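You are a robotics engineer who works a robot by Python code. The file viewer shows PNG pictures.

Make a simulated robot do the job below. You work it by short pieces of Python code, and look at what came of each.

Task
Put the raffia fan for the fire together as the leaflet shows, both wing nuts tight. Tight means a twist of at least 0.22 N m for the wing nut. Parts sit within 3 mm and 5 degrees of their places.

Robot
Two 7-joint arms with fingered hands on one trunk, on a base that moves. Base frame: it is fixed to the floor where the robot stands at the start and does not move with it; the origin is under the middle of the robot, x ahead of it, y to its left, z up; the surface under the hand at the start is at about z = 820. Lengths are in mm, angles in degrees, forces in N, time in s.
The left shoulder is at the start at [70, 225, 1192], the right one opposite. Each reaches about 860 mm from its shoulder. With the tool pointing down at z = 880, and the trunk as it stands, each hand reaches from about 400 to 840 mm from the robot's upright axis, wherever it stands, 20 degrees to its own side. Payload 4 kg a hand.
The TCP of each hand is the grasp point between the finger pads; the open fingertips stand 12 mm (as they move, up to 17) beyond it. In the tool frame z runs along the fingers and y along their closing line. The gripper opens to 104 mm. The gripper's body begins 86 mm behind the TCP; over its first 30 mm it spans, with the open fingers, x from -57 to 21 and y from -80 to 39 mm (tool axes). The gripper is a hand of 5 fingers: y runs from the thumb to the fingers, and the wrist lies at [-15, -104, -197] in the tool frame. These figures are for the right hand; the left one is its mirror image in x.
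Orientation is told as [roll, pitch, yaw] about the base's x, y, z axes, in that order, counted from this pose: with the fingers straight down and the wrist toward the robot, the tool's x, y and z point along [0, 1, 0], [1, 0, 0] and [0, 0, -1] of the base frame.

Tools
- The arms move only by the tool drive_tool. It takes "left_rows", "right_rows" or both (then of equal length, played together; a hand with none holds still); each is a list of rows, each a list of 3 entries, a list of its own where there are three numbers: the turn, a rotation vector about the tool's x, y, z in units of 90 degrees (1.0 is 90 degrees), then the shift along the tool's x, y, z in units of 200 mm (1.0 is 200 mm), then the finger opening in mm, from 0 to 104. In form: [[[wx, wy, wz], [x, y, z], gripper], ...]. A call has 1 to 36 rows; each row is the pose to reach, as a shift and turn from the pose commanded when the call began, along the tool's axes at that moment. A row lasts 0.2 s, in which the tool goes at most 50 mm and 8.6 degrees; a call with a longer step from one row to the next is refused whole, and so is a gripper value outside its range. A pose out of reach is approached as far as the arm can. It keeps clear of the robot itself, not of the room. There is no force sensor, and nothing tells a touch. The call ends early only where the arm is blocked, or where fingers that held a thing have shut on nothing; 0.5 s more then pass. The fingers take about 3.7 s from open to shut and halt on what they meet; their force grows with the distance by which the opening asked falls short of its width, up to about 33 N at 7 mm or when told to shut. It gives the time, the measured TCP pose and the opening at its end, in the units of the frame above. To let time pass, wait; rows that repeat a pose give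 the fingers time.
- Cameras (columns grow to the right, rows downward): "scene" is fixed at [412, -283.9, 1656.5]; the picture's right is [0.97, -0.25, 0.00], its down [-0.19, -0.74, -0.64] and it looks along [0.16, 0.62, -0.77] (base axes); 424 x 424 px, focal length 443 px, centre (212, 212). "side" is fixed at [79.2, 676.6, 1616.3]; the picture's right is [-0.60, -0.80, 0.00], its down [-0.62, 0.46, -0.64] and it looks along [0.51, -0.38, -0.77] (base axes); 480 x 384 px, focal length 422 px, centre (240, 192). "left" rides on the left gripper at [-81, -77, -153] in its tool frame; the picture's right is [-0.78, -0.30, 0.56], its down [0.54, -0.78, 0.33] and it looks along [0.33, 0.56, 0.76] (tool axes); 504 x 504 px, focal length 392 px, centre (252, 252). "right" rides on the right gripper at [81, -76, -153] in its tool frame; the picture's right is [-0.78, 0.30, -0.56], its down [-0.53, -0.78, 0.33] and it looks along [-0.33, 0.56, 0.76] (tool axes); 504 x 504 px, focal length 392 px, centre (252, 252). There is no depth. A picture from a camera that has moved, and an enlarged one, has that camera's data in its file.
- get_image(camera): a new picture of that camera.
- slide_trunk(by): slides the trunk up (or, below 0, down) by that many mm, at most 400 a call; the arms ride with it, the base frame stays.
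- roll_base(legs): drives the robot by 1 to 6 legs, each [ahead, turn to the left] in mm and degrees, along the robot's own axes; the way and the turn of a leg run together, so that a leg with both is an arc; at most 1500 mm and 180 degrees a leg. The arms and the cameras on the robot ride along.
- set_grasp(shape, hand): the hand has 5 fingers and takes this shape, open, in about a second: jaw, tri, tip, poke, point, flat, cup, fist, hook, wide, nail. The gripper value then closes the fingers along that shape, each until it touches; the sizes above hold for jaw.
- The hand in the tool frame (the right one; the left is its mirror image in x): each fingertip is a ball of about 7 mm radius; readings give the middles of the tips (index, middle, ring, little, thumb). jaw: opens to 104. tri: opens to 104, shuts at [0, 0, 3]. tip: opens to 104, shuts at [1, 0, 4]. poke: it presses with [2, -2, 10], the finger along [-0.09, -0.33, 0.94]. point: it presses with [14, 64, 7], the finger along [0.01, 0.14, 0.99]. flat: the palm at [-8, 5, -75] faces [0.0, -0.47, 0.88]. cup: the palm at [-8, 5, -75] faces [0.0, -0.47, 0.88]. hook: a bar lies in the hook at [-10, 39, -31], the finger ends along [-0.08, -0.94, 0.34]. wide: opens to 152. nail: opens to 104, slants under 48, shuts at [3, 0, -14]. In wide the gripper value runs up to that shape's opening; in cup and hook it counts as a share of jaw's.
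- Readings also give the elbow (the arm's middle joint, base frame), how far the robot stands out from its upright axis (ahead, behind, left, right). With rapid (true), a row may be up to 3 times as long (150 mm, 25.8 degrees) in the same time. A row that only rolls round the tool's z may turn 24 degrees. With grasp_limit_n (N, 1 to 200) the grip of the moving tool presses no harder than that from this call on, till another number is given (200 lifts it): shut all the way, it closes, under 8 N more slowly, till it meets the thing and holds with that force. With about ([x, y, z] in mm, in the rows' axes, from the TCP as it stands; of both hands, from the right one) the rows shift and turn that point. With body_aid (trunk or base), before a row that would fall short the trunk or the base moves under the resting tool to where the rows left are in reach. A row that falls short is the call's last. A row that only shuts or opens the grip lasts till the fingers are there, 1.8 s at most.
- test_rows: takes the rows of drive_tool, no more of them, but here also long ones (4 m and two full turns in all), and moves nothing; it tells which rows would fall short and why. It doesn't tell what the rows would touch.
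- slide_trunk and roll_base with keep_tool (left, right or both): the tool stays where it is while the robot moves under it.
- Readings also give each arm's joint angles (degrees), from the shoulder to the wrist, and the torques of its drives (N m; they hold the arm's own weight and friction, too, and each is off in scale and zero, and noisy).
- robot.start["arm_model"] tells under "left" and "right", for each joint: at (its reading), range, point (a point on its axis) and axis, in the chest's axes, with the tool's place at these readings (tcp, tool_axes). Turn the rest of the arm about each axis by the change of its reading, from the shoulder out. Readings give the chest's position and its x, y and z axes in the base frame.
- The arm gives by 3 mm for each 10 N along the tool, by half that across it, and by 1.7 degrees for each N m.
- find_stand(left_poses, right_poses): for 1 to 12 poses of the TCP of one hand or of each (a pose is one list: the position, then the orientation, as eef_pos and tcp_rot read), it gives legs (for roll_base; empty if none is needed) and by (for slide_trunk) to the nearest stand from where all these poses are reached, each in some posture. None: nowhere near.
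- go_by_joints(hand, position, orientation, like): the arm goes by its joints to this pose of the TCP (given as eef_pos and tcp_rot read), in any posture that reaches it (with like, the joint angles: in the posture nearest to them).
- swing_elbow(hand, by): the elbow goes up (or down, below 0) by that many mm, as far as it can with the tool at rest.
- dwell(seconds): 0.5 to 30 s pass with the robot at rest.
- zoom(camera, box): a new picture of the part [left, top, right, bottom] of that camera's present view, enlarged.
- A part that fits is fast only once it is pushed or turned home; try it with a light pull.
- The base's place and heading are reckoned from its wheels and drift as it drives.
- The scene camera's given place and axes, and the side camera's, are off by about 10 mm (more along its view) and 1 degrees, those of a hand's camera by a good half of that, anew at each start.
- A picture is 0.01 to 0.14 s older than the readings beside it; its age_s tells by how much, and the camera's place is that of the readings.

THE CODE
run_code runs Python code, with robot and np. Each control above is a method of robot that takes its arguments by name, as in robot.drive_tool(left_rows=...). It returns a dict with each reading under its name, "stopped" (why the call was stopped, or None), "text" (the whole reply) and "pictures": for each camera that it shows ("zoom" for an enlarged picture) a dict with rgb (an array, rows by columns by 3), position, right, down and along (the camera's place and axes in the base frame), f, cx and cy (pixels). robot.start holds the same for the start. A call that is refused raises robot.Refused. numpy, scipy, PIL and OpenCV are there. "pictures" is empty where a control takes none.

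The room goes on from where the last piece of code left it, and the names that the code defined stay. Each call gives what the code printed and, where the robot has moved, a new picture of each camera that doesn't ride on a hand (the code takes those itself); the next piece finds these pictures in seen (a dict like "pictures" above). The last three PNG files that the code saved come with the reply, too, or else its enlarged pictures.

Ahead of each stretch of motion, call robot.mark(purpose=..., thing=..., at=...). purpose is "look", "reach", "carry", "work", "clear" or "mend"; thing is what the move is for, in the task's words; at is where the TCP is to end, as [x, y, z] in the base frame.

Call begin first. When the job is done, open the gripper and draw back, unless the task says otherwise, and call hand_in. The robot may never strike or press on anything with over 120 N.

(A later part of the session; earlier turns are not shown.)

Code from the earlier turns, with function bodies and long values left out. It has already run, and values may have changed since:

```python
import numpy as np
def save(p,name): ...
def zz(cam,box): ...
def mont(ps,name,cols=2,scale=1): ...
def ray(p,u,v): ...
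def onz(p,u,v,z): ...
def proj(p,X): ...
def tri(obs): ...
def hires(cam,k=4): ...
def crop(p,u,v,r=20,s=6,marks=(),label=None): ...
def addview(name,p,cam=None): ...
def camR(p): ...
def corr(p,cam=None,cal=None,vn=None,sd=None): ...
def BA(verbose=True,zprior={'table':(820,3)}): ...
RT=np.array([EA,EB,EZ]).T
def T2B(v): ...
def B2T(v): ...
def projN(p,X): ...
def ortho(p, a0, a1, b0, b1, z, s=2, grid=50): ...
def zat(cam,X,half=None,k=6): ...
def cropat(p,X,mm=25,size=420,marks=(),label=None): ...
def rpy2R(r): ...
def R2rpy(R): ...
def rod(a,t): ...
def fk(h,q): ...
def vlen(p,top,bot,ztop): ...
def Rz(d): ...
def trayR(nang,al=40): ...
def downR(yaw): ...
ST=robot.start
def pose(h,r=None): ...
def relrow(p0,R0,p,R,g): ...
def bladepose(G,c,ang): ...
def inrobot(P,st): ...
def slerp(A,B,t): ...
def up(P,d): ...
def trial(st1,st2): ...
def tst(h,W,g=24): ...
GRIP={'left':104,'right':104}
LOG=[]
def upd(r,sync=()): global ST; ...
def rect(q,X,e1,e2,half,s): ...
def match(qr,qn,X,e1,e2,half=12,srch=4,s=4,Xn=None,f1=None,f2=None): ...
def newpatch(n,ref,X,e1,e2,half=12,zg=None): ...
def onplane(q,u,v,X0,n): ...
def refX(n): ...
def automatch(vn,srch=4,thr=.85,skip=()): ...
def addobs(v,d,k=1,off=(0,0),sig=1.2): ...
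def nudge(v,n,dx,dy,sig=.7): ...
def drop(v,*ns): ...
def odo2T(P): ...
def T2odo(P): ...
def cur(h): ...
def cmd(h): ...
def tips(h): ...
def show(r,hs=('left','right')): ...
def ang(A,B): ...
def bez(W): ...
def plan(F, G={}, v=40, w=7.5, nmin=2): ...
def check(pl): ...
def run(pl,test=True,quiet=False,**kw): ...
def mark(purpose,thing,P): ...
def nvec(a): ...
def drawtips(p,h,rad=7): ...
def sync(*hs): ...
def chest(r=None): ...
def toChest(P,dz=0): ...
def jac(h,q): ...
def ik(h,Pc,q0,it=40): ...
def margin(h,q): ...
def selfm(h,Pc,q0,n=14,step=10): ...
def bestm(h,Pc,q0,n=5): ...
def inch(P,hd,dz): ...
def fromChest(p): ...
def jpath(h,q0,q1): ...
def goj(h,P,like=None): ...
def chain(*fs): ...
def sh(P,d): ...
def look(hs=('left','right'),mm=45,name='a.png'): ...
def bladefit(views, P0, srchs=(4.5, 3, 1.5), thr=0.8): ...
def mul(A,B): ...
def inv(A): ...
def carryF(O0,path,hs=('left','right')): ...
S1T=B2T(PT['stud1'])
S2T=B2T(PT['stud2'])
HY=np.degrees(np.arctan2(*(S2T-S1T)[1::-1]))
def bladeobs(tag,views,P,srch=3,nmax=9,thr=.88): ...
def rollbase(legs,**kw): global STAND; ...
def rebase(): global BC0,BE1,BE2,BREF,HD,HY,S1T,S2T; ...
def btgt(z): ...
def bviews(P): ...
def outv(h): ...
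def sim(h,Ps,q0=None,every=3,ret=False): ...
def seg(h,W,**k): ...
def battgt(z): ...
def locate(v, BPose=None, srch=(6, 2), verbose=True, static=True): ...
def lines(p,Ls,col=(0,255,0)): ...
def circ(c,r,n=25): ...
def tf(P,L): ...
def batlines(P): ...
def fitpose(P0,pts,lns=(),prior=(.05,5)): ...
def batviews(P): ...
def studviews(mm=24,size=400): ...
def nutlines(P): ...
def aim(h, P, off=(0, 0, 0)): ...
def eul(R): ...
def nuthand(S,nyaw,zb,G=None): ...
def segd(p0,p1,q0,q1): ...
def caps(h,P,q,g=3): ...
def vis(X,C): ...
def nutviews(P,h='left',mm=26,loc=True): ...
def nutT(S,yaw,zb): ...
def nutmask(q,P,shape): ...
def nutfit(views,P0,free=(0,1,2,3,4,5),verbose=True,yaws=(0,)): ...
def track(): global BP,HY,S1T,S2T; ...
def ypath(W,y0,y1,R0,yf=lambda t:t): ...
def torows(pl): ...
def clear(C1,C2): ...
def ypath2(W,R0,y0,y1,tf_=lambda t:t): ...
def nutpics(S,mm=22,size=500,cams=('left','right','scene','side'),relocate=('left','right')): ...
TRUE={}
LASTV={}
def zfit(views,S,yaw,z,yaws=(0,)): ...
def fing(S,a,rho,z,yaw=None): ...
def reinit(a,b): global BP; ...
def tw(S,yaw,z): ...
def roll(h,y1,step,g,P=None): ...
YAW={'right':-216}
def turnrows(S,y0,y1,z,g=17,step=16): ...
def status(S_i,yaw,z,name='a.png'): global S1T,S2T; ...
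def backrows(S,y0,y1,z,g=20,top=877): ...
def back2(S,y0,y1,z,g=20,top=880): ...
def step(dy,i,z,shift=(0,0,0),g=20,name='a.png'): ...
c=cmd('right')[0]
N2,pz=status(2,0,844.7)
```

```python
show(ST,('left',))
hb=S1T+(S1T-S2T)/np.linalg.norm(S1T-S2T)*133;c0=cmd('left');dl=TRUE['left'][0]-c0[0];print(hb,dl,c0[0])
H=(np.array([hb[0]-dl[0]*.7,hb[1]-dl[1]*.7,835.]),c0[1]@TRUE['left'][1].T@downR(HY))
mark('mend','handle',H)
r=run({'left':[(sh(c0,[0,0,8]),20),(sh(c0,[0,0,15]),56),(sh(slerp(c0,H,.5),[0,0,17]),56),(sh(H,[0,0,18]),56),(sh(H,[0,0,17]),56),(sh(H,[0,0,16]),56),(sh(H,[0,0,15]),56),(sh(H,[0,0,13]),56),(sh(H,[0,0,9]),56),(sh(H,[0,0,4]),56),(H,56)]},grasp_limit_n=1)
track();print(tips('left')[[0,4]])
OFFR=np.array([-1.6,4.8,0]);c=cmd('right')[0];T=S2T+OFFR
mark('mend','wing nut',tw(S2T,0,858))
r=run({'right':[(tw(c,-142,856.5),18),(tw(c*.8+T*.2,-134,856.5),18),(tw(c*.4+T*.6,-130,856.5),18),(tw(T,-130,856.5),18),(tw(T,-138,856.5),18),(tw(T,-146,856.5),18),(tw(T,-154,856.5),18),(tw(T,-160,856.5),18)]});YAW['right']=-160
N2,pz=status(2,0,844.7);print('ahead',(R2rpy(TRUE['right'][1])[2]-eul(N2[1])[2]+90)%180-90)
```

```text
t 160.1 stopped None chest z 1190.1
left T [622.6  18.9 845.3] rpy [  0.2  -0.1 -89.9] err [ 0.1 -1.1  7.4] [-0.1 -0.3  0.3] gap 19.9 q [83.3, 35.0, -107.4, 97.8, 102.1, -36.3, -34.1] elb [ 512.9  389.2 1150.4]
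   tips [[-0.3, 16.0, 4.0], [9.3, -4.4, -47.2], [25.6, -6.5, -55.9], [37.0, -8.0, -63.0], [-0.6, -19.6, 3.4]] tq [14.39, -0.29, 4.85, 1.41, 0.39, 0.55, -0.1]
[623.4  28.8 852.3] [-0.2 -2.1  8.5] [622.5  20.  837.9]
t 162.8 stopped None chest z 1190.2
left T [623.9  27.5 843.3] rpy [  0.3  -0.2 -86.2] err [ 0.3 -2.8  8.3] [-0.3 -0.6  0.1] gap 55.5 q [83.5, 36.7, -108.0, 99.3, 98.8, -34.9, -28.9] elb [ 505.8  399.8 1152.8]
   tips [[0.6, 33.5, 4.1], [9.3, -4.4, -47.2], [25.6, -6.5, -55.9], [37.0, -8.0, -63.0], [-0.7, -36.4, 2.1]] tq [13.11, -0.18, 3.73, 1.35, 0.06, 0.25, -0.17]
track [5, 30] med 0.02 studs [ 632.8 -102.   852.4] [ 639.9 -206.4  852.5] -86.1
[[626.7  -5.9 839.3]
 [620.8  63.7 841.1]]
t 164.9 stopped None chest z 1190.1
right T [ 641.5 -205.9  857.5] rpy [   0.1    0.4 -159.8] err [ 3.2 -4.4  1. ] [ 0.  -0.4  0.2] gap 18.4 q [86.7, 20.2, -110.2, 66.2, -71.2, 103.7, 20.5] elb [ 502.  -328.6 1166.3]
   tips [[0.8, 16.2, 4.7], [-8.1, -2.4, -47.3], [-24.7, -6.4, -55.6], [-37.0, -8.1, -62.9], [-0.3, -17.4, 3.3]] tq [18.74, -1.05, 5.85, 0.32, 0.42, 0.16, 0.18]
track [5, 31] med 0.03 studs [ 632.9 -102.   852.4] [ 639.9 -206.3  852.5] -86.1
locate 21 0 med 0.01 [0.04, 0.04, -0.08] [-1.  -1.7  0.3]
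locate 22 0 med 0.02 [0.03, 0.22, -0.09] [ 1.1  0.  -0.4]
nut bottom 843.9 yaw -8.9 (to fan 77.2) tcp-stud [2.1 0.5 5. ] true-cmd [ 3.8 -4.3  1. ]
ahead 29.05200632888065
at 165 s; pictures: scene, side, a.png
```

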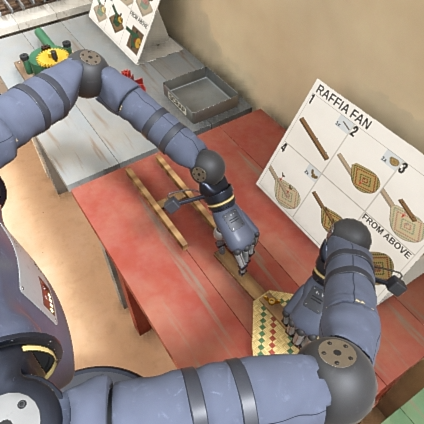

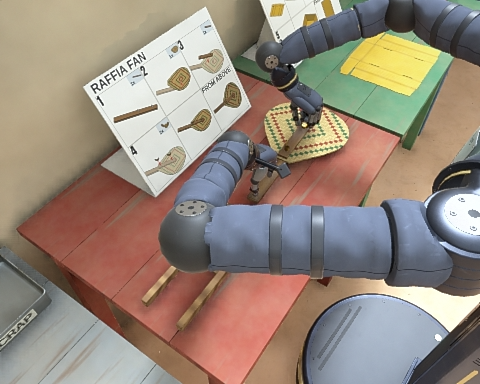

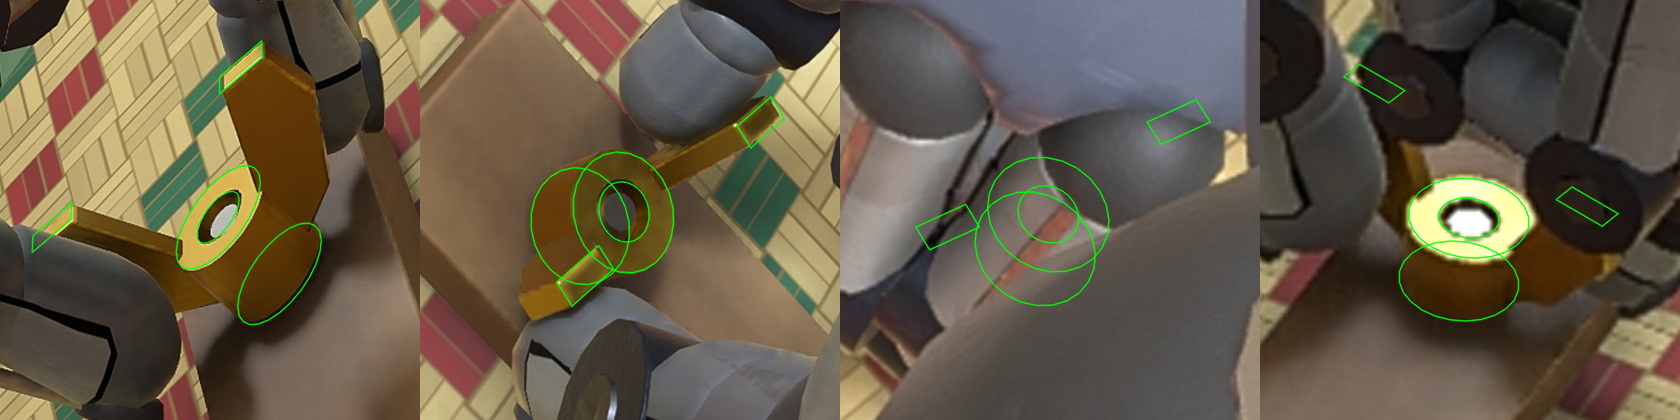

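```python
def greg(h,q):
    p,R,ps,ax=fk(h,q);g=np.array([0,0,9.81e-3]);cols=[]
    def pt(X,last): return [ax[i]@np.cross(X-ps[i],g) if i<=last else 0 for i in range(7)]
    def mo(v,last): return [ax[i]@np.cross(v*100,g) if i<=last else 0 for i in range(7)]
    cols=[pt(ps[3],2),pt(ps[5],4),mo(R[:,0],6),mo(R[:,1],6),mo(R[:,2],6)]
    return np.hstack([np.array(cols).T,np.eye(7)])
for i,l in enumerate(LOG): print(i,l['t'],end='; ')
print()
freeT={'left':lambda t:t<40 or 45<t<59.5 or 75<t<84 or 89.5<t<94.5,'right':lambda t:t<100 or t in(112.0,127.2,133.5,139.8,146.1,151.1)}
SIG=np.array([.7,.7,.4,.4,.18,.18,.03]);GM={}
for h in('left','right'):
    D=[l for l in LOG if freeT[h](l['t'])];A=np.vstack([greg(h,l[h+'_joint angles'])/SIG[:,None] for l in D]);b=np.concatenate([np.array(l[h+'_joint torques'])/SIG for l in D])
    sc=np.ones(7)
    for it in range(5):
        S_=np.tile(sc,len(D));x=np.linalg.lstsq(np.vstack([A*S_[:,None],np.hstack([np.zeros((7,5)),np.diag(1/SIG)])]),np.concatenate([b,np.zeros(7)]),rcond=None)[0]
        pr=(A@x).reshape(-1,7);bb=b.reshape(-1,7);sc=((pr*bb).sum(0)+400)/((pr*pr).sum(0)+400)
    GM[h]=(x,sc);print(h,len(D),x.round(2).tolist(),sc.round(2).tolist(),((bb-pr*sc)*SIG).std(0).round(3).tolist())
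def ext(h,l=None):
    l=l or ST;x,sc=GM[h];q=l[h+'_joint angles'];d=np.array(l[h+'_joint torques'])/sc-greg(h,q)@x
    p,R,ps,ax=fk(h,q);J=np.hstack([np.cross(ax,p-ps)/1000,ax[:,2:3]]);W=J/SIG[:,None]
    w=np.linalg.lstsq(W,d/SIG,rcond=None)[0];sd=np.sqrt(np.diag(np.linalg.inv(W.T@W)))
    return 'F %s Mz %.2f (sd %.2f) d7 %.2f'%((RT.T@chest(l)[1]@w[:3]).round(0),w[3],sd[3],d[6])
for l in LOG:
    if l['t']>94: print(l['t'],'L',ext('left',l),'  R',ext('right',l))
```

```text
0 3.0; 1 7.2; 2 8.9; 3 12.2; 4 15.0; 5 16.7; 6 19.8; 7 22.8; 8 24.6; 9 25.9; 10 29.5; 11 34.6; 12 36.3; 13 39.7; 14 40.7; 15 42.3; 16 44.2; 17 45.6; 18 46.5; 19 50.7; 20 52.0; 21 53.3; 22 57.4; 23 58.5; 24 59.1; 25 61.4; 26 65.4; 27 67.1; 28 68.6; 29 75.7; 30 77.1; 31 78.6; 32 82.8; 33 83.8; 34 84.9; 35 88.8; 36 89.8; 37 94.0; 38 95.3; 39 96.2; 40 103.7; 41 106.4; 42 108.9; 43 112.0; 44 116.2; 45 122.3; 46 123.4; 47 127.2; 48 133.5; 49 139.8; 50 146.1; 51 151.1; 52 152.2; 53 153.1; 54 154.2; 55 155.4; 56 160.1; 57 162.8; 58 164.9; 
left 29 [3.12, 1.96, 0.01, 0.77, 0.82, -0.86, -0.83, -0.83, 0.53, 0.18, 0.11, -0.1] [1.0, 1.03, 0.97, 1.02, 1.0, 1.01, 1.03] [0.444, 0.408, 0.298, 0.283, 0.096, 0.092, 0.032]
right 46 [2.42, 2.12, 0.01, 0.81, 0.96, 0.36, 0.22, -0.05, 0.57, -0.12, -0.24, 0.2] [1.0, 1.01, 1.0, 1.0, 0.98, 1.01, 1.07] [0.365, 0.361, 0.21, 0.174, 0.059, 0.095, 0.032]
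95.3 L F [  1.  -3. -11.] Mz 0.01 (sd 0.05) d7 -0.10   R F [-0.  0. -0.] Mz -0.02 (sd 0.05) d7 0.01
96.2 L F [  1.  -1. -10.] Mz -0.07 (sd 0.05) d7 -0.17   R F [ 0. -0.  0.] Mz 0.00 (sd 0.05) d7 -0.01
103.7 L F [ -0.  -1. -11.] Mz 0.02 (sd 0.05) d7 -0.06   R F [ 1. -1. -0.] Mz -0.06 (sd 0.05) d7 0.03
106.4 L F [ -0.  -1. -11.] Mz -0.04 (sd 0.05) d7 -0.10   R F [ 2. -1. -3.] Mz -0.05 (sd 0.05) d7 -0.03
108.9 L F [-0.  1. -9.] Mz -0.12 (sd 0.05) d7 -0.19   R F [-1. -1. -3.] Mz -0.06 (sd 0.05) d7 0.02
112.0 L F [  0.  -1. -10.] Mz 0.02 (sd 0.05) d7 -0.08   R F [-0.  1. -0.] Mz -0.08 (sd 0.05) d7 0.04
116.2 L F [ -0.   1. -10.] Mz -0.06 (sd 0.05) d7 -0.14   R F [ 1.  1. -1.] Mz -0.03 (sd 0.05) d7 0.01
122.3 L F [-0.  2. -9.] Mz -0.03 (sd 0.05) d7 -0.11   R F [-2. -2. -2.] Mz -0.04 (sd 0.05) d7 -0.01
123.4 L F [  0.   1. -10.] Mz -0.02 (sd 0.05) d7 -0.13   R F [-0. -0.  0.] Mz -0.06 (sd 0.05) d7 0.05
127.2 L F [-1. -2. -9.] Mz -0.02 (sd 0.05) d7 -0.04   R F [ 0. -0. -0.] Mz -0.03 (sd 0.05) d7 0.01
133.5 L F [ 0. -1. -4.] Mz 0.06 (sd 0.05) d7 0.02   R F [-1. -1.  2.] Mz 0.03 (sd 0.05) d7 -0.00
139.8 L F [-0.  1. -3.] Mz -0.05 (sd 0.05) d7 -0.05   R F [ 0. -0.  1.] Mz -0.06 (sd 0.05) d7 0.05
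146.1 L F [-0.  0. -3.] Mz -0.06 (sd 0.05) d7 -0.07   R F [ 1. -0. -0.] Mz 0.02 (sd 0.05) d7 -0.05
151.1 L F [ 0.  0. -4.] Mz -0.00 (sd 0.05) d7 -0.05   R F [-0. -0. -0.] Mz 0.01 (sd 0.05) d7 0.00
152.2 L F [-0.  1. -3.] Mz 0.12 (sd 0.05) d7 0.07   R F [ 0.  1. -0.] Mz -0.04 (sd 0.05) d7 0.02
153.1 L F [-0. -0. -3.] Mz 0.01 (sd 0.05) d7 -0.01   R F [-0.  3. -0.] Mz -0.01 (sd 0.05) d7 0.03
154.2 L F [ 0.  0. -3.] Mz -0.04 (sd 0.05) d7 -0.06   R F [ 1.  2. -6.] Mz -0.06 (sd 0.05) d7 0.01
155.4 L F [ 1. -0. -4.] Mz 0.03 (sd 0.05) d7 -0.02   R F [-4. -2. -7.] Mz 0.02 (sd 0.05) d7 -0.04
160.1 L F [-0. -0. -3.] Mz 0.03 (sd 0.05) d7 0.01   R F [ 0.  3. -1.] Mz -0.09 (sd 0.05) d7 -0.07
162.8 L F [-0.  0. -6.] Mz -0.02 (sd 0.05) d7 -0.06   R F [-0.  1. -1.] Mz -0.06 (sd 0.05) d7 0.00
164.9 L F [ 0. -1. -9.] Mz -0.07 (sd 0.05) d7 -0.13   R F [ 0.  2. -0.] Mz -0.04 (sd 0.05) d7 -0.04
at 165 s; pictures: none, as the robot has not moved
```

```python
def step(dy,i,z,shift=(0,0,0),g=18,name='a.png',lz=None,**kw):
    c=cmd('right')[0]+np.array(shift,float);y0=YAW['right'];n=max(2,int(np.ceil(abs(dy)/8.)))
    pl={'right':[(tw(c,y0+dy*(k+1)/n,c[2]),g) for k in range(n)]}
    if lz: pl['left']=[(sh(cmd('left'),[0,0,lz]),GRIP['left'])]*n
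    r=run(pl,**kw);YAW['right']=y0+dy
    N,pz=status(i,y0+dy-28,z,name);print('hand ahead of wing',round((R2rpy(TRUE['right'][1])[2]-eul(N[1])[2]+90)%180-90,1));print('L',ext('left'),' R',ext('right'));return N
mark('work','wing nut',tw(S2T,0,858))
N2=step(-22,2,844.7,(-2,0,1),lz=-3.5)
```

```text
t 166.7 stopped None chest z 1187.4
right T [ 639.3 -204.9  859.4] rpy [  0.2   0.4 178.2] err [ 3.  -3.3  1.9] [-0.2 -0.4  0.2] gap 16.8 q [85.0, 23.3, -107.0, 63.2, -63.7, 100.8, 36.0] elb [ 495.6 -344.8 1155.1]
   tips [[0.8, 16.2, 4.7], [-8.1, -2.4, -47.3], [-24.7, -6.4, -55.6], [-37.0, -8.1, -62.9], [-0.3, -17.4, 3.3]] tq [18.27, -0.37, 5.84, -0.07, 0.18, 0.19, 0.22]
left T [623.9  27.  843.3] rpy [  0.2  -0.2 -86.1] err [ 0.4 -3.2 11.8] [-0.3 -0.5  0.2] gap 58.0 q [84.4, 36.5, -109.2, 99.2, 99.8, -34.0, -29.3] elb [ 507.6  394.3 1155.9]
   tips [[0.1, 36.1, 4.4], [8.8, -4.5, -47.9], [25.6, -6.5, -55.9], [37.0, -8.0, -63.0], [0.1, -36.0, 4.0]] tq [10.2, -0.24, 0.78, 0.38, -0.34, -0.4, -0.19]
track [9, 33] med 0.04 studs [ 632.8 -102.   852.4] [ 639.9 -206.4  852.5] -86.1
locate 22 0 med 0.01 [-0.02, -0.05, 0.04] [-0.5 -0.   0.5]
locate 25 0 med 0.02 [0.05, 0.14, -0.1] [ 2.1  0.  -0.5]
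nut bottom 843.9 yaw 150.5 (to fan 56.6) tcp-stud [1.2 1.2 6.7] true-cmd [ 4.8 -3.6  1.7]
hand ahead of wing 27.7
L F [  0.   0. -14.] Mz 0.07 (sd 0.05) d7 -0.08  R F [ 1.  0. -1.] Mz -0.03 (sd 0.05) d7 -0.00
at 167 s; pictures: scene, side, a.png
```

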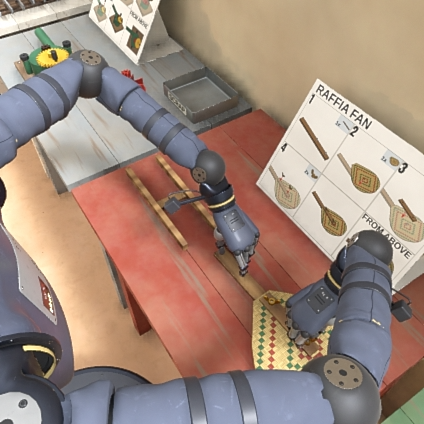

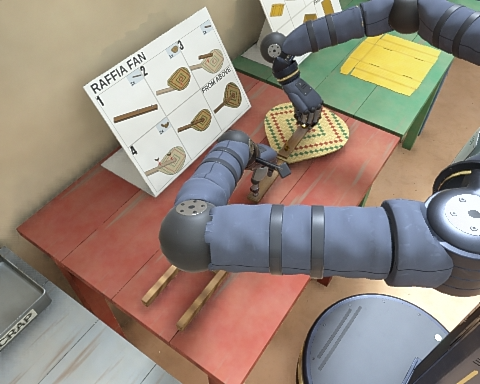

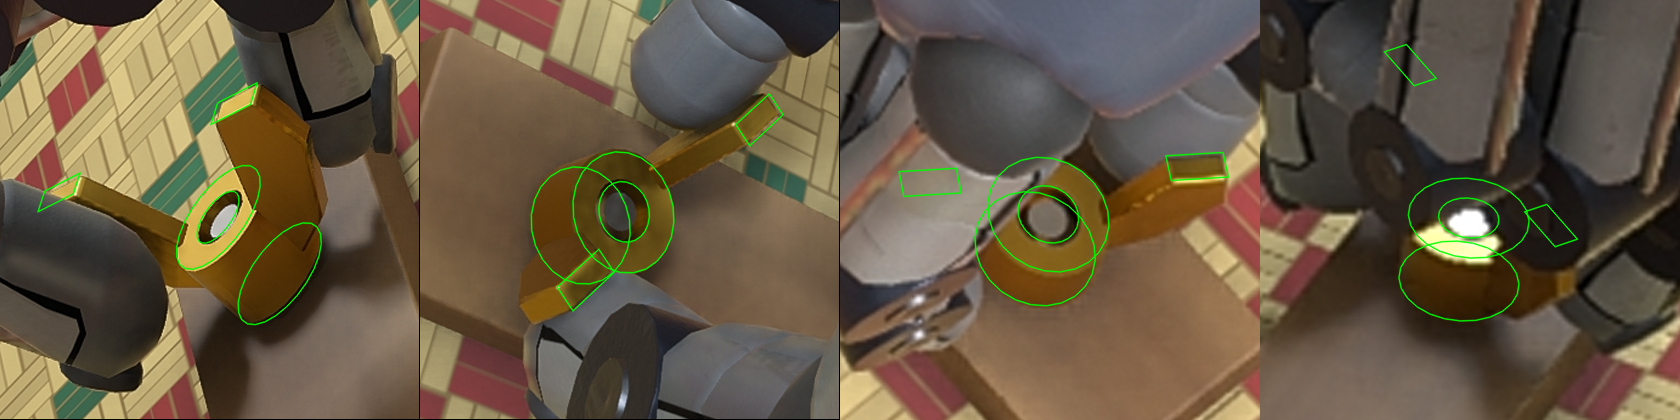

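```python
N2=step(-40,2,844.6,(-.7,-.5,0))
```

```text
t 168.2 stopped None chest z 1187.4
right T [ 639.7 -204.6  859.4] rpy [ -0.2   0.1 138. ] err [ 4.1 -2.5  1.9] [ 0.1 -0.2  0. ] gap 19.0 q [82.8, 33.7, -102.4, 68.4, -54.3, 85.6, 66.4] elb [ 464.  -396.7 1148. ]
   tips [[0.8, 16.2, 4.7], [-8.1, -2.4, -47.3], [-24.7, -6.4, -55.6], [-37.0, -8.1, -62.9], [-0.3, -17.4, 3.3]] tq [16.76, 1.59, 5.98, 0.8, 0.51, 0.34, 0.27]
track [33, 33] med 0.04 studs [ 632.6 -102.   852.4] [ 639.6 -206.4  852.5] -86.2
locate 23 0 med 0.01 [-0.03, -0.02, 0.02] [-0.4  0.   0.6]
locate 22 0 med 0.02 [-0.01, 0.03, -0.21] [ 0. -1.  0.]
nut bottom 844.1 yaw 109.2 (to fan 15.3) tcp-stud [0.1 0.9 7. ] true-cmd [ 4.1 -3.5  2. ]
hand ahead of wing 28.7
L F [  1.   1. -14.] Mz 0.03 (sd 0.05) d7 -0.13  R F [-1. -1. -1.] Mz 0.00 (sd 0.05) d7 0.04
at 168 s; pictures: scene, side, a.png
```

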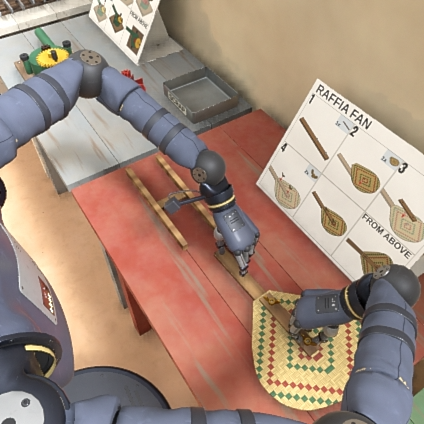

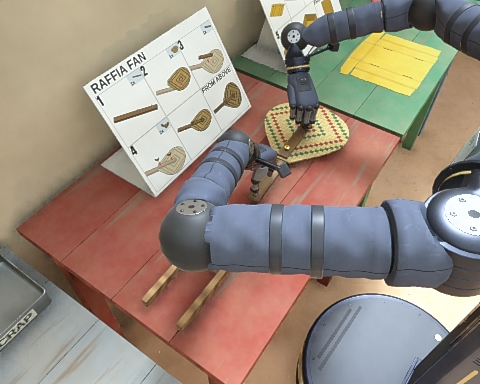

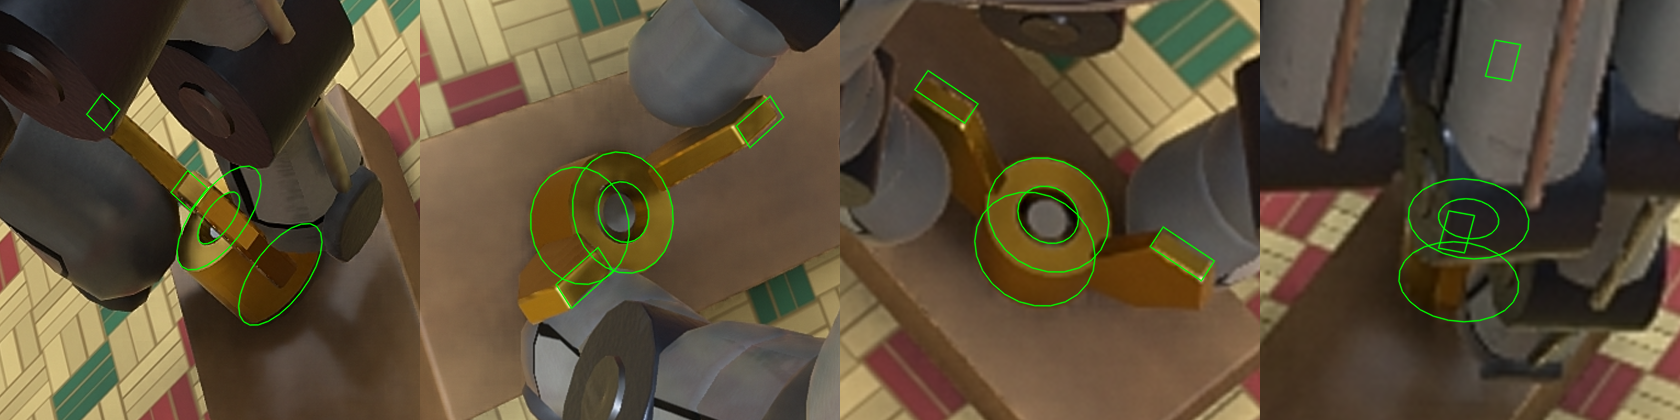

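```python
N2=step(-40,2,844.5,(0,-.3,0))
```

```text
t 169.8 stopped None chest z 1191.2
right T [ 639.3 -204.8  859.5] rpy [-0.3 -0.1 98. ] err [ 3.8 -2.4  2. ] [ 0.1 -0.3  0. ] gap 18.6 q [83.3, 46.6, -103.8, 84.3, -54.0, 58.6, 99.5] elb [ 416.2 -456.9 1159.2]
   tips [[0.8, 16.2, 4.7], [-8.1, -2.4, -47.3], [-24.7, -6.4, -55.6], [-37.0, -8.1, -62.9], [-0.3, -17.4, 3.3]] tq [15.62, 0.98, 6.57, 1.74, 0.63, -0.16, 0.33]
track [21, 32] med 0.06 studs [ 631.4 -102.2  852.4] [ 637.6 -206.6  852.5] -86.6
locate 23 0 med 0.02 [-0.04, -0.03, 0.05] [-0.4 -0.   0.4]
locate 17 1 med 0.02 [0.16, 0.0, -0.11] [ 0.1 -1.   0.7]
nut bottom 844.1 yaw 68.7 (to fan 155.2) tcp-stud [1.7 1.2 8. ] true-cmd [ 3.8 -3.1  3. ]
hand ahead of wing 29.3
L F [  1.   0. -14.] Mz 0.01 (sd 0.05) d7 -0.15  R F [-2.  0. -0.] Mz -0.05 (sd 0.05) d7 0.10
at 170 s; pictures: scene, side, a.png
```

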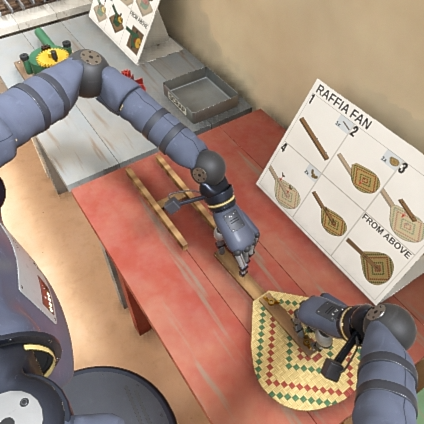

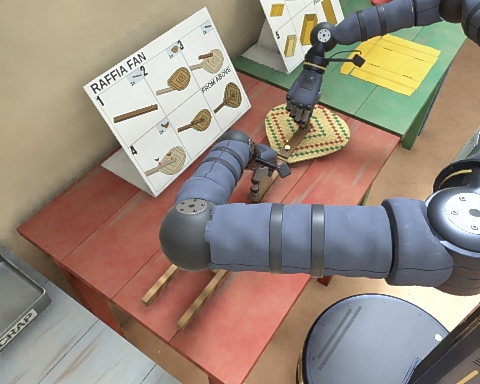

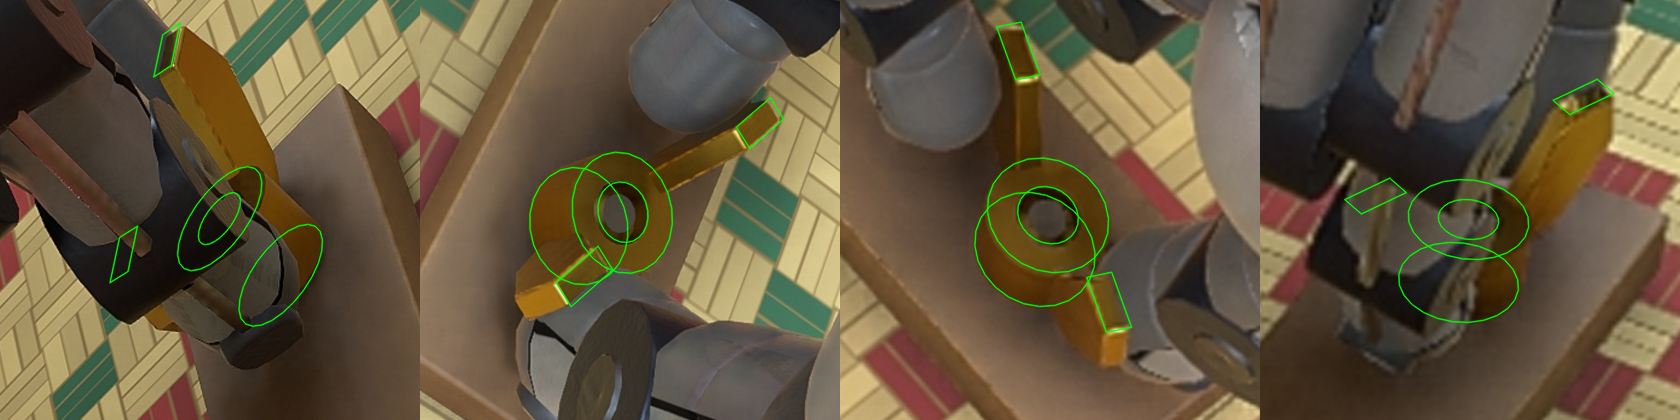

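```python
N2=step(-41,2,844.4,(-1,-1,-.5))
mont([lines(cropat(dict(zat(c,T2B(S2T),k=6),name=LASTV[c]),T2B(S2T+[0,0,-3]),13,600),[circ([S2T[0],S2T[1],844.6],6.3),circ(S2T,2.1)]) for c in('left','right')],'b.png',2)
```

```text
t 171.3 stopped None chest z 1190.4
right T [ 636.6 -205.9  857.9] rpy [ 0.  -0.2 56.8] err [ 2.1 -2.5  0.9] [ 0.2 -0.1 -0.2] gap 19.4 q [94.3, 53.8, -120.4, 102.8, -78.4, 27.5, 157.1] elb [ 386.2 -483.9 1194.9]
   tips [[0.8, 16.2, 4.7], [-8.1, -2.4, -47.3], [-24.7, -6.4, -55.6], [-37.0, -8.1, -62.9], [-0.3, -17.4, 3.3]] tq [13.98, -1.63, 7.02, 1.87, 0.19, -0.97, 0.37]
track [18, 32] med 0.05 studs [ 630.8 -102.2  852.4] [ 636.7 -206.6  852.5] -86.8
locate 22 0 med 0.01 [-0.03, -0.0, -0.03] [-0.4 -1.3 -2. ]
locate 14 6 med 0.03 [0.05, -0.2, -0.08] [-1.3  0.1 -0.4]
nut bottom 843.5 yaw 27.3 (to fan 114.1) tcp-stud [-0.7  1.   5.4] true-cmd [ 1.4 -2.2  0.9]
hand ahead of wing 29.4
L F [  0.   0. -13.] Mz 0.06 (sd 0.05) d7 -0.09  R F [-1.  2. -1.] Mz -0.07 (sd 0.05) d7 0.14
at 171 s; pictures: scene, side, a.png, b.png
```

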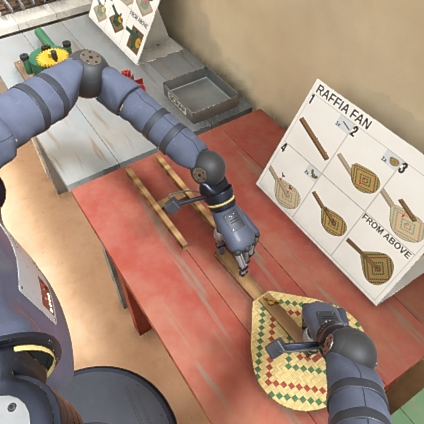

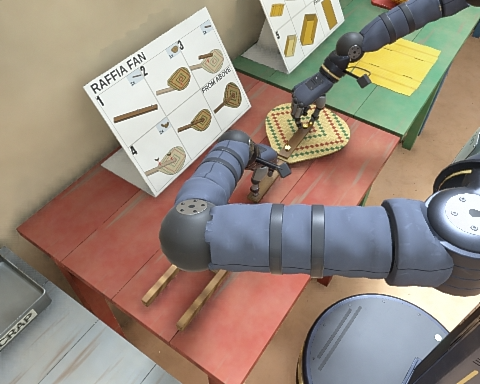

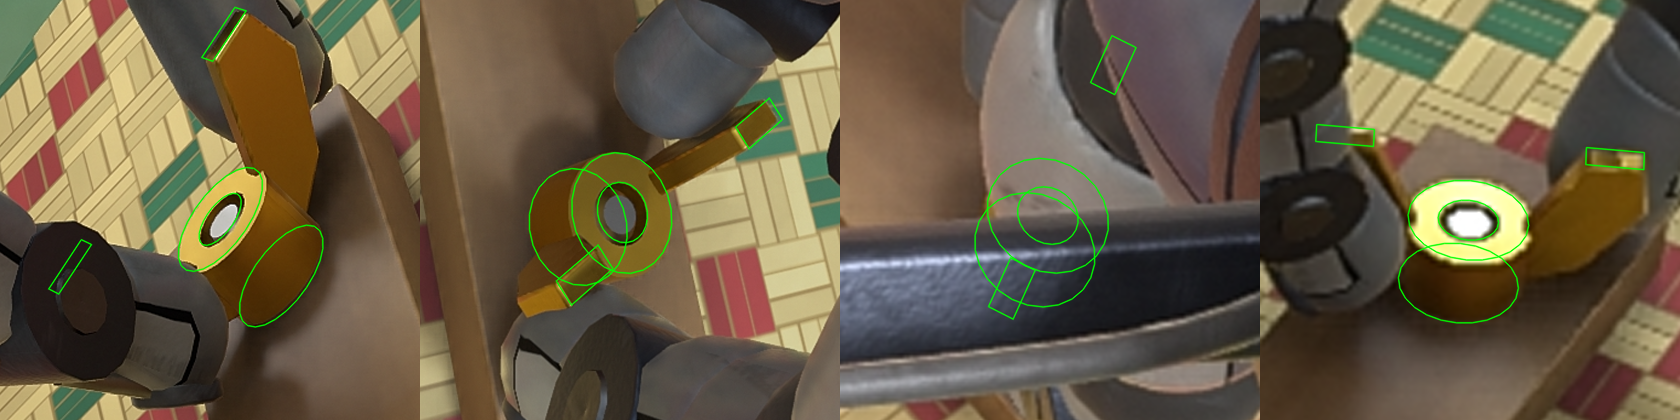

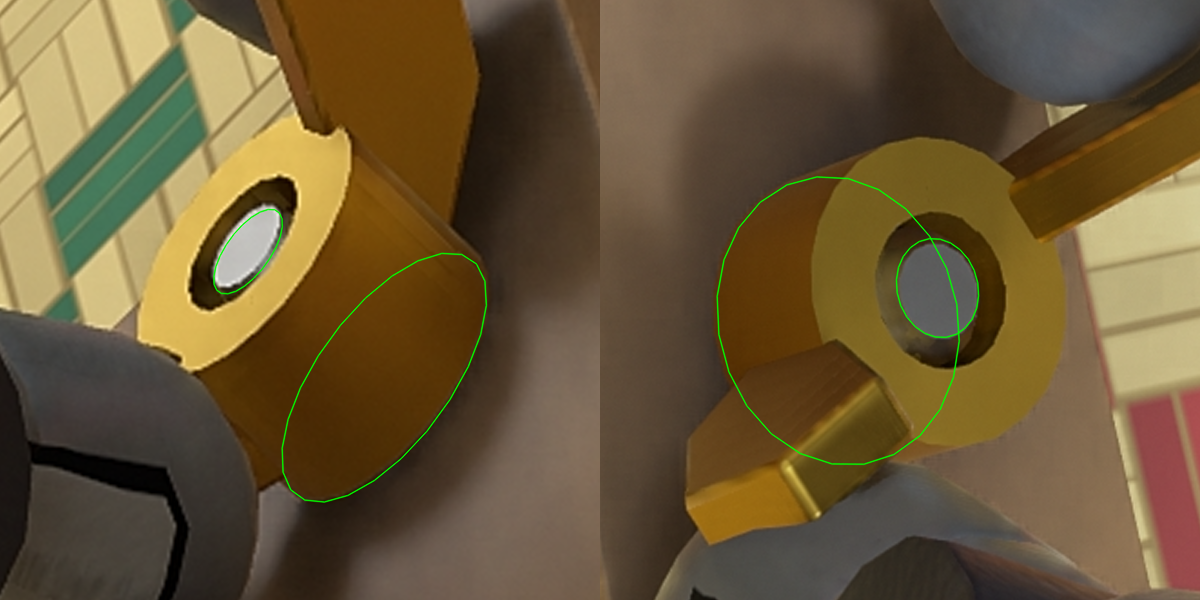

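```python
OFFR=np.array([-3.3,3.6,0])
r=run({'right':backrows(S2T,-303,-100,857,20,880)+turnrows(S2T,-100,-165,857,17,step=12)});YAW['right']=-165
N2,pz=status(2,-14,844.3);print('ahead',(R2rpy(TRUE['right'][1])[2]-eul(N2[1])[2]+90)%180-90);print('L',ext('left'),' R',ext('right'))
```

```text
t 176.0 stopped None chest z 1188.8
right T [ 638.1 -207.1  858.7] rpy [   0.     0.5 -164.9] err [ 4.7 -4.1  1.7] [ 0.1 -0.5  0.1] gap 20.4 q [87.5, 21.1, -111.6, 66.5, -67.8, 101.9, 24.0] elb [ 501.7 -336.1 1166.5]
   tips [[0.0, 15.1, 2.6], [-9.2, -3.3, -47.4], [-24.7, -6.4, -55.6], [-35.7, -7.8, -61.7], [-0.3, -17.4, 3.3]] tq [17.83, -0.3, 5.33, 0.0, 0.08, 0.44, 0.2]
track [6, 32] med 0.03 studs [ 631.  -102.2  852.4] [ 636.9 -206.6  852.5] -86.8
locate 21 0 med 0.01 [-0.02, -0.02, -0.05] [-0.4 -1.2 -1.9]
locate 24 0 med 0.02 [-0.02, 0.27, -0.15] [ 0.7 -1.1 -0.1]
nut bottom 843.4 yaw -12.5 (to fan 74.3) tcp-stud [ 1.1 -1.4  6.6] true-cmd [ 4.5 -5.   2.1]
ahead 27.423980048984617
L F [  0.   1. -13.] Mz 0.02 (sd 0.05) d7 -0.12  R F [-0. -0. -1.] Mz 0.02 (sd 0.05) d7 -0.02
at 176 s; pictures: scene, side, a.png
```

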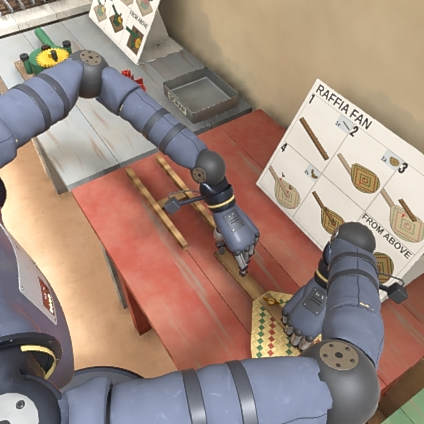

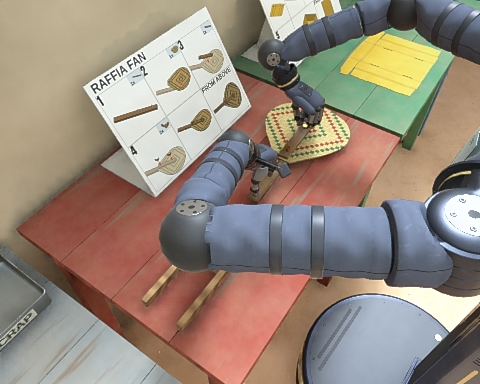

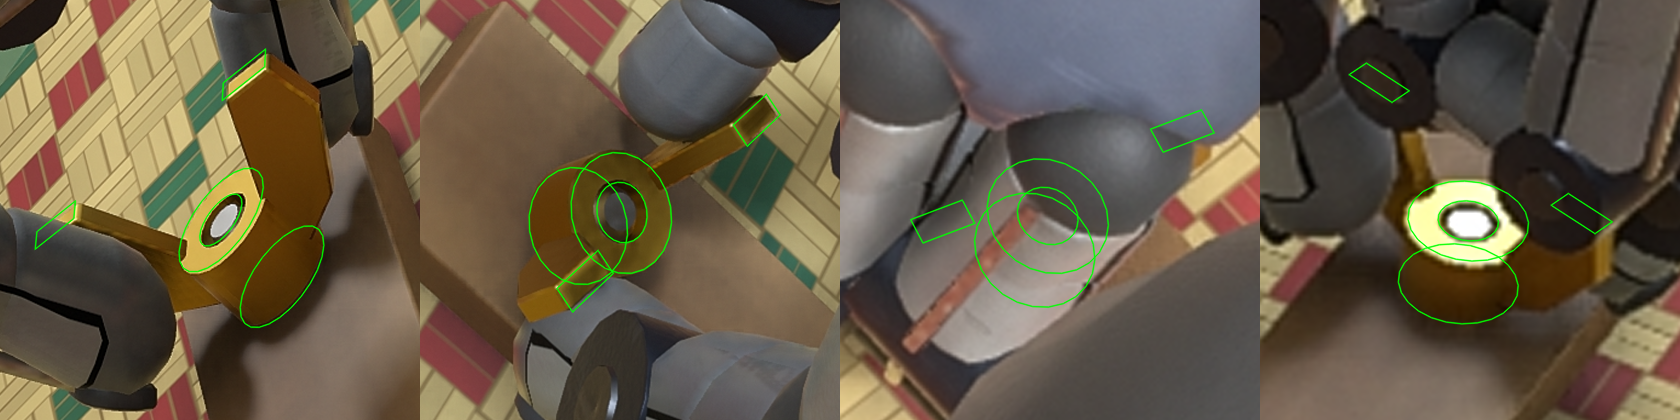

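```python
N2=step(-65,2,844,(-.8,.5,0),g=17)
```

```text
t 178.2 stopped None chest z 1188.5
right T [ 635.8 -205.1  858.2] rpy [ -0.3   0.2 130.1] err [ 3.2 -2.6  1.2] [ 0.  -0.4  0.1] gap 17.0 q [84.8, 36.4, -106.0, 72.1, -50.9, 79.0, 71.6] elb [ 455.8 -411.2 1158.5]
   tips [[-0.6, 13.5, 4.2], [-8.7, -4.2, -48.5], [-25.0, -6.9, -57.5], [-35.4, -8.8, -63.1], [-2.2, -16.4, 2.7]] tq [17.39, 1.34, 5.52, 0.58, 0.3, 0.1, 0.32]
track [34, 34] med 0.04 studs [ 630.9 -102.2  852.4] [ 636.8 -206.7  852.5] -86.8
locate 24 0 med 0.01 [-0.02, -0.02, -0.0] [-0.5 -1.4 -2. ]
locate 23 0 med 0.02 [0.17, 0.05, 0.06] [ 0.9 -0.4 -0.4]
nut bottom 843.7 yaw 105.6 (to fan 12.3) tcp-stud [-0.3  1.4  5.6] true-cmd [ 3.9 -2.8  1.1]
hand ahead of wing 24.6
L F [  1.  -0. -14.] Mz 0.05 (sd 0.05) d7 -0.12  R F [-1. -1. -1.] Mz -0.07 (sd 0.05) d7 0.09
at 178 s; pictures: scene, side, a.png
```

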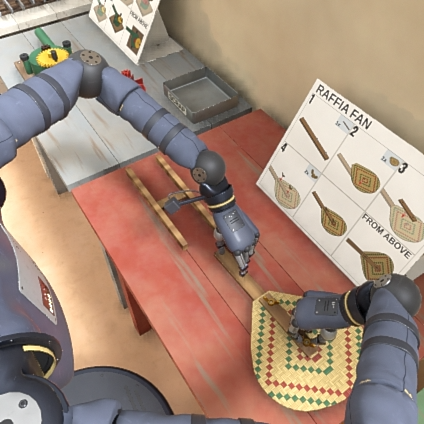

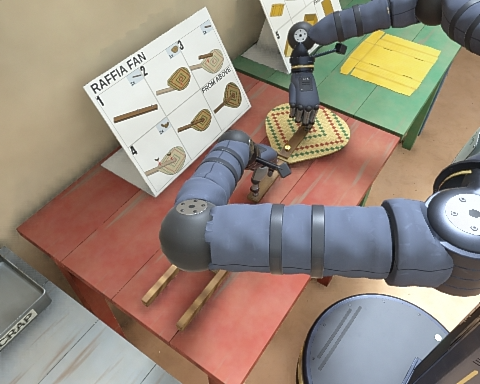

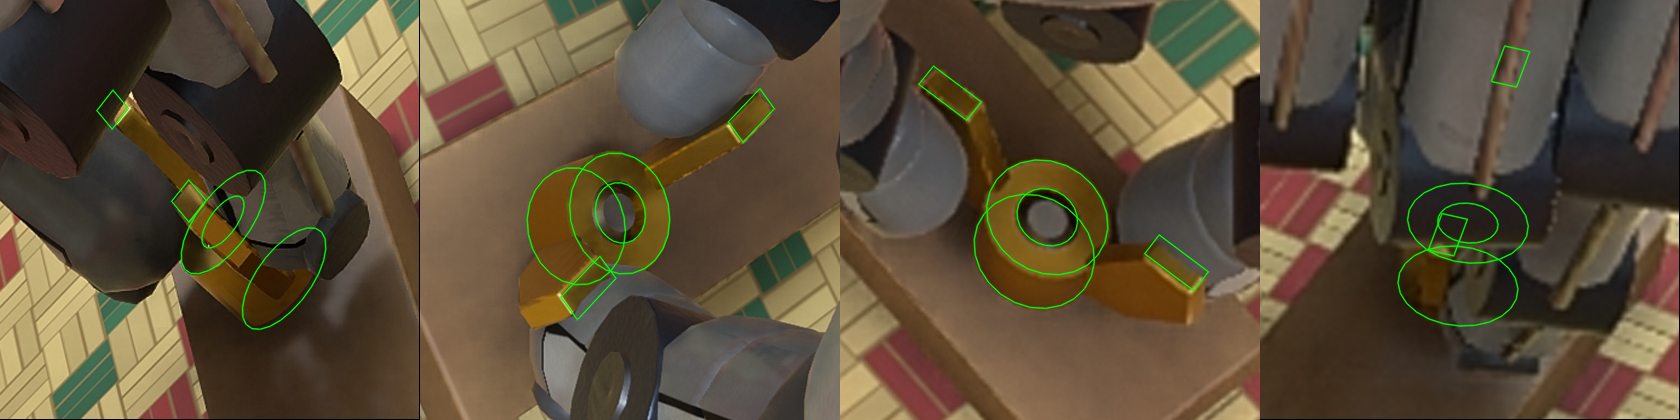

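```python
N2=step(-16,2,844,(0,-.3,0),g=17)
```

```text
t 178.9 stopped None chest z 1192.2
right T [ 635.6 -205.6  859.1] rpy [ -0.2   0.2 114.3] err [ 2.9 -2.8  2.1] [-0.1 -0.3  0.3] gap 17.2 q [85.4, 41.5, -107.2, 77.9, -49.6, 68.4, 83.9] elb [ 440.1 -434.2 1162.7]
   tips [[-0.6, 15.0, 3.8], [-8.7, -4.2, -48.5], [-24.8, -6.2, -57.3], [-35.4, -8.8, -63.1], [-2.2, -16.4, 2.7]] tq [16.32, 1.04, 5.76, 0.74, 0.32, 0.19, 0.32]
track [28, 33] med 0.05 studs [ 630.4 -102.3  852.4] [ 636.  -206.8  852.5] -86.9
locate 25 0 med 0.01 [-0.04, -0.0, -0.01] [-0.5 -1.3 -2. ]
locate 21 0 med 0.02 [0.04, 0.1, 0.12] [-0.1 -0.6  0.6]
nut bottom 843.5 yaw 90.6 (to fan 177.6) tcp-stud [-1.1  0.9  7.3] true-cmd [ 2.3 -3.1  2.8]
hand ahead of wing 23.8
L F [  1.   0. -14.] Mz 0.02 (sd 0.05) d7 -0.14  R F [-1. -1. -1.] Mz -0.05 (sd 0.05) d7 0.09
at 179 s; pictures: scene, side, a.png
```

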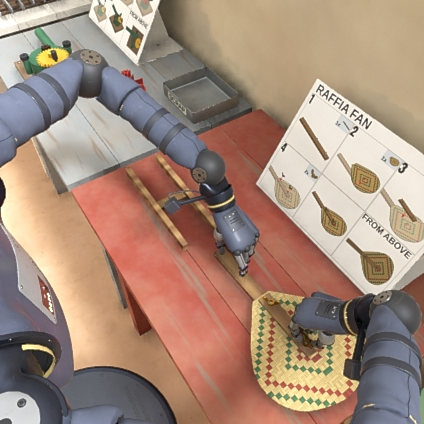

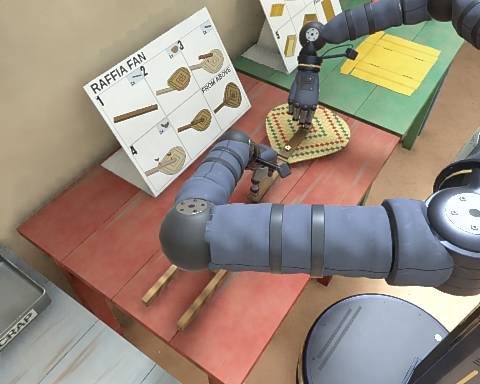

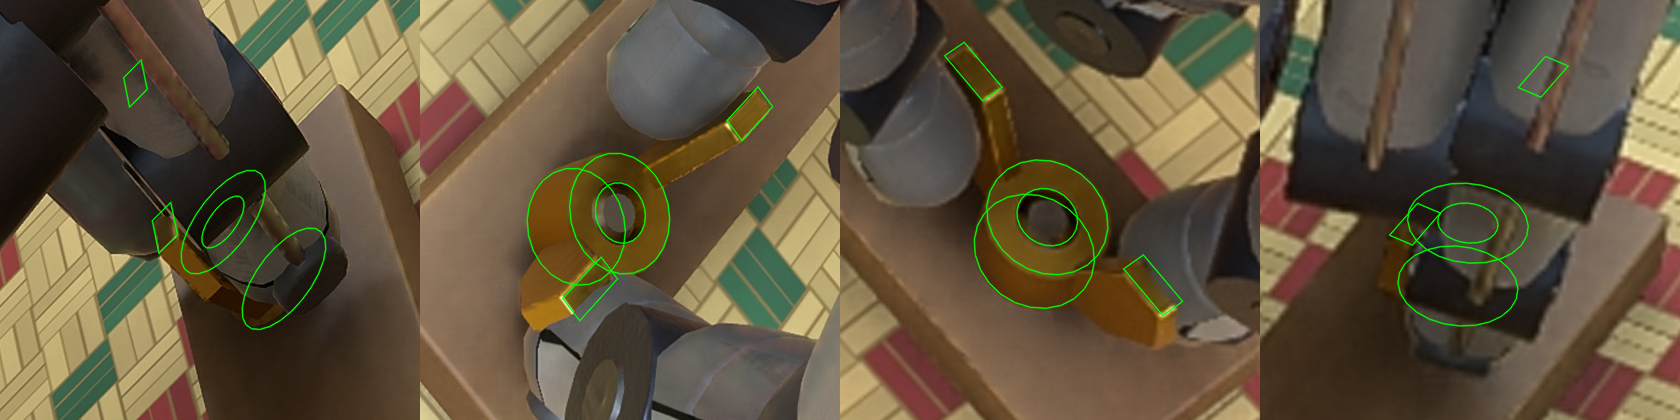

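```python
N2=step(-28,2,844,(0,-.3,-.5),g=17);N2=step(-28,2,844,(0,0,0),g=17,name='b.png') if abs(float(ext('right').split('Mz')[1].split()[0]))<.25 else N2
```

```text
t 180.1 stopped None chest z 1192.2
right T [ 634.2 -205.6  858.8] rpy [-0.4 -0.1 86.3] err [ 1.6 -2.5  2.3] [ 0.1 -0.4  0.3] gap 16.0 q [87.6, 49.7, -110.7, 90.5, -54.2, 47.6, 110.1] elb [ 406.  -467.3 1176. ]
   tips [[0.8, 16.3, 4.3], [-8.7, -4.2, -48.5], [-25.4, -7.2, -56.8], [-37.7, -7.8, -64.1], [-2.3, -15.7, 3.1]] tq [14.53, 0.8, 6.68, 0.9, 0.48, -0.53, 0.35]
track [20, 33] med 0.06 studs [ 629.9 -102.3  852.4] [ 635.2 -206.8  852.5] -87.1
locate 24 0 med 0.01 [-0.03, -0.02, -0.02] [-0.6 -1.2 -2. ]
locate 16 2 med 0.03 [0.07, -0.12, -0.07] [-0.4 -1.   0.6]
nut bottom 843.6 yaw 65.2 (to fan 152.3) tcp-stud [-1.2  0.3  7.1] true-cmd [ 1.3 -3.4  3.1]
hand ahead of wing 21.0
L F [  1.   0. -13.] Mz 0.07 (sd 0.05) d7 -0.10  R F [-0.  0. -1.] Mz -0.14 (sd 0.05) d7 0.12
t 181.2 stopped None chest z 1191.3
right T [ 634.1 -205.8  858.6] rpy [-0.4 -0.2 58.2] err [ 1.5 -2.7  2.1] [-0.  -0.4  0.2] gap 16.1 q [98.1, 52.3, -126.1, 102.9, -73.8, 24.5, 153.1] elb [ 390.3 -478.9 1210.7]
   tips [[0.8, 16.3, 4.3], [-8.7, -4.2, -48.5], [-25.2, -6.6, -56.0], [-36.4, -8.4, -62.9], [-2.3, -15.7, 3.1]] tq [13.88, -0.89, 5.88, 0.63, -0.11, -0.65, 0.33]
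track [19, 33] med 0.06 studs [ 629.9 -102.3  852.4] [ 635.1 -206.8  852.5] -87.1
locate 23 0 med 0.02 [-0.04, 0.0, -0.02] [-0.5 -1.1 -1.9]
locate 13 6 med 0.03 [0.03, -0.07, -0.13] [-1.1 -0.1  0.7]
nut bottom 843.2 yaw 39.1 (to fan 126.3) tcp-stud [-1.8  1.   6.9] true-cmd [ 0.7 -2.7  2.9]
hand ahead of wing 19.0
L F [  1.   1. -14.] Mz 0.07 (sd 0.05) d7 -0.10  R F [-1. -1. -2.] Mz -0.14 (sd 0.05) d7 0.10
at 181 s; pictures: scene, side, a.png, b.png
```

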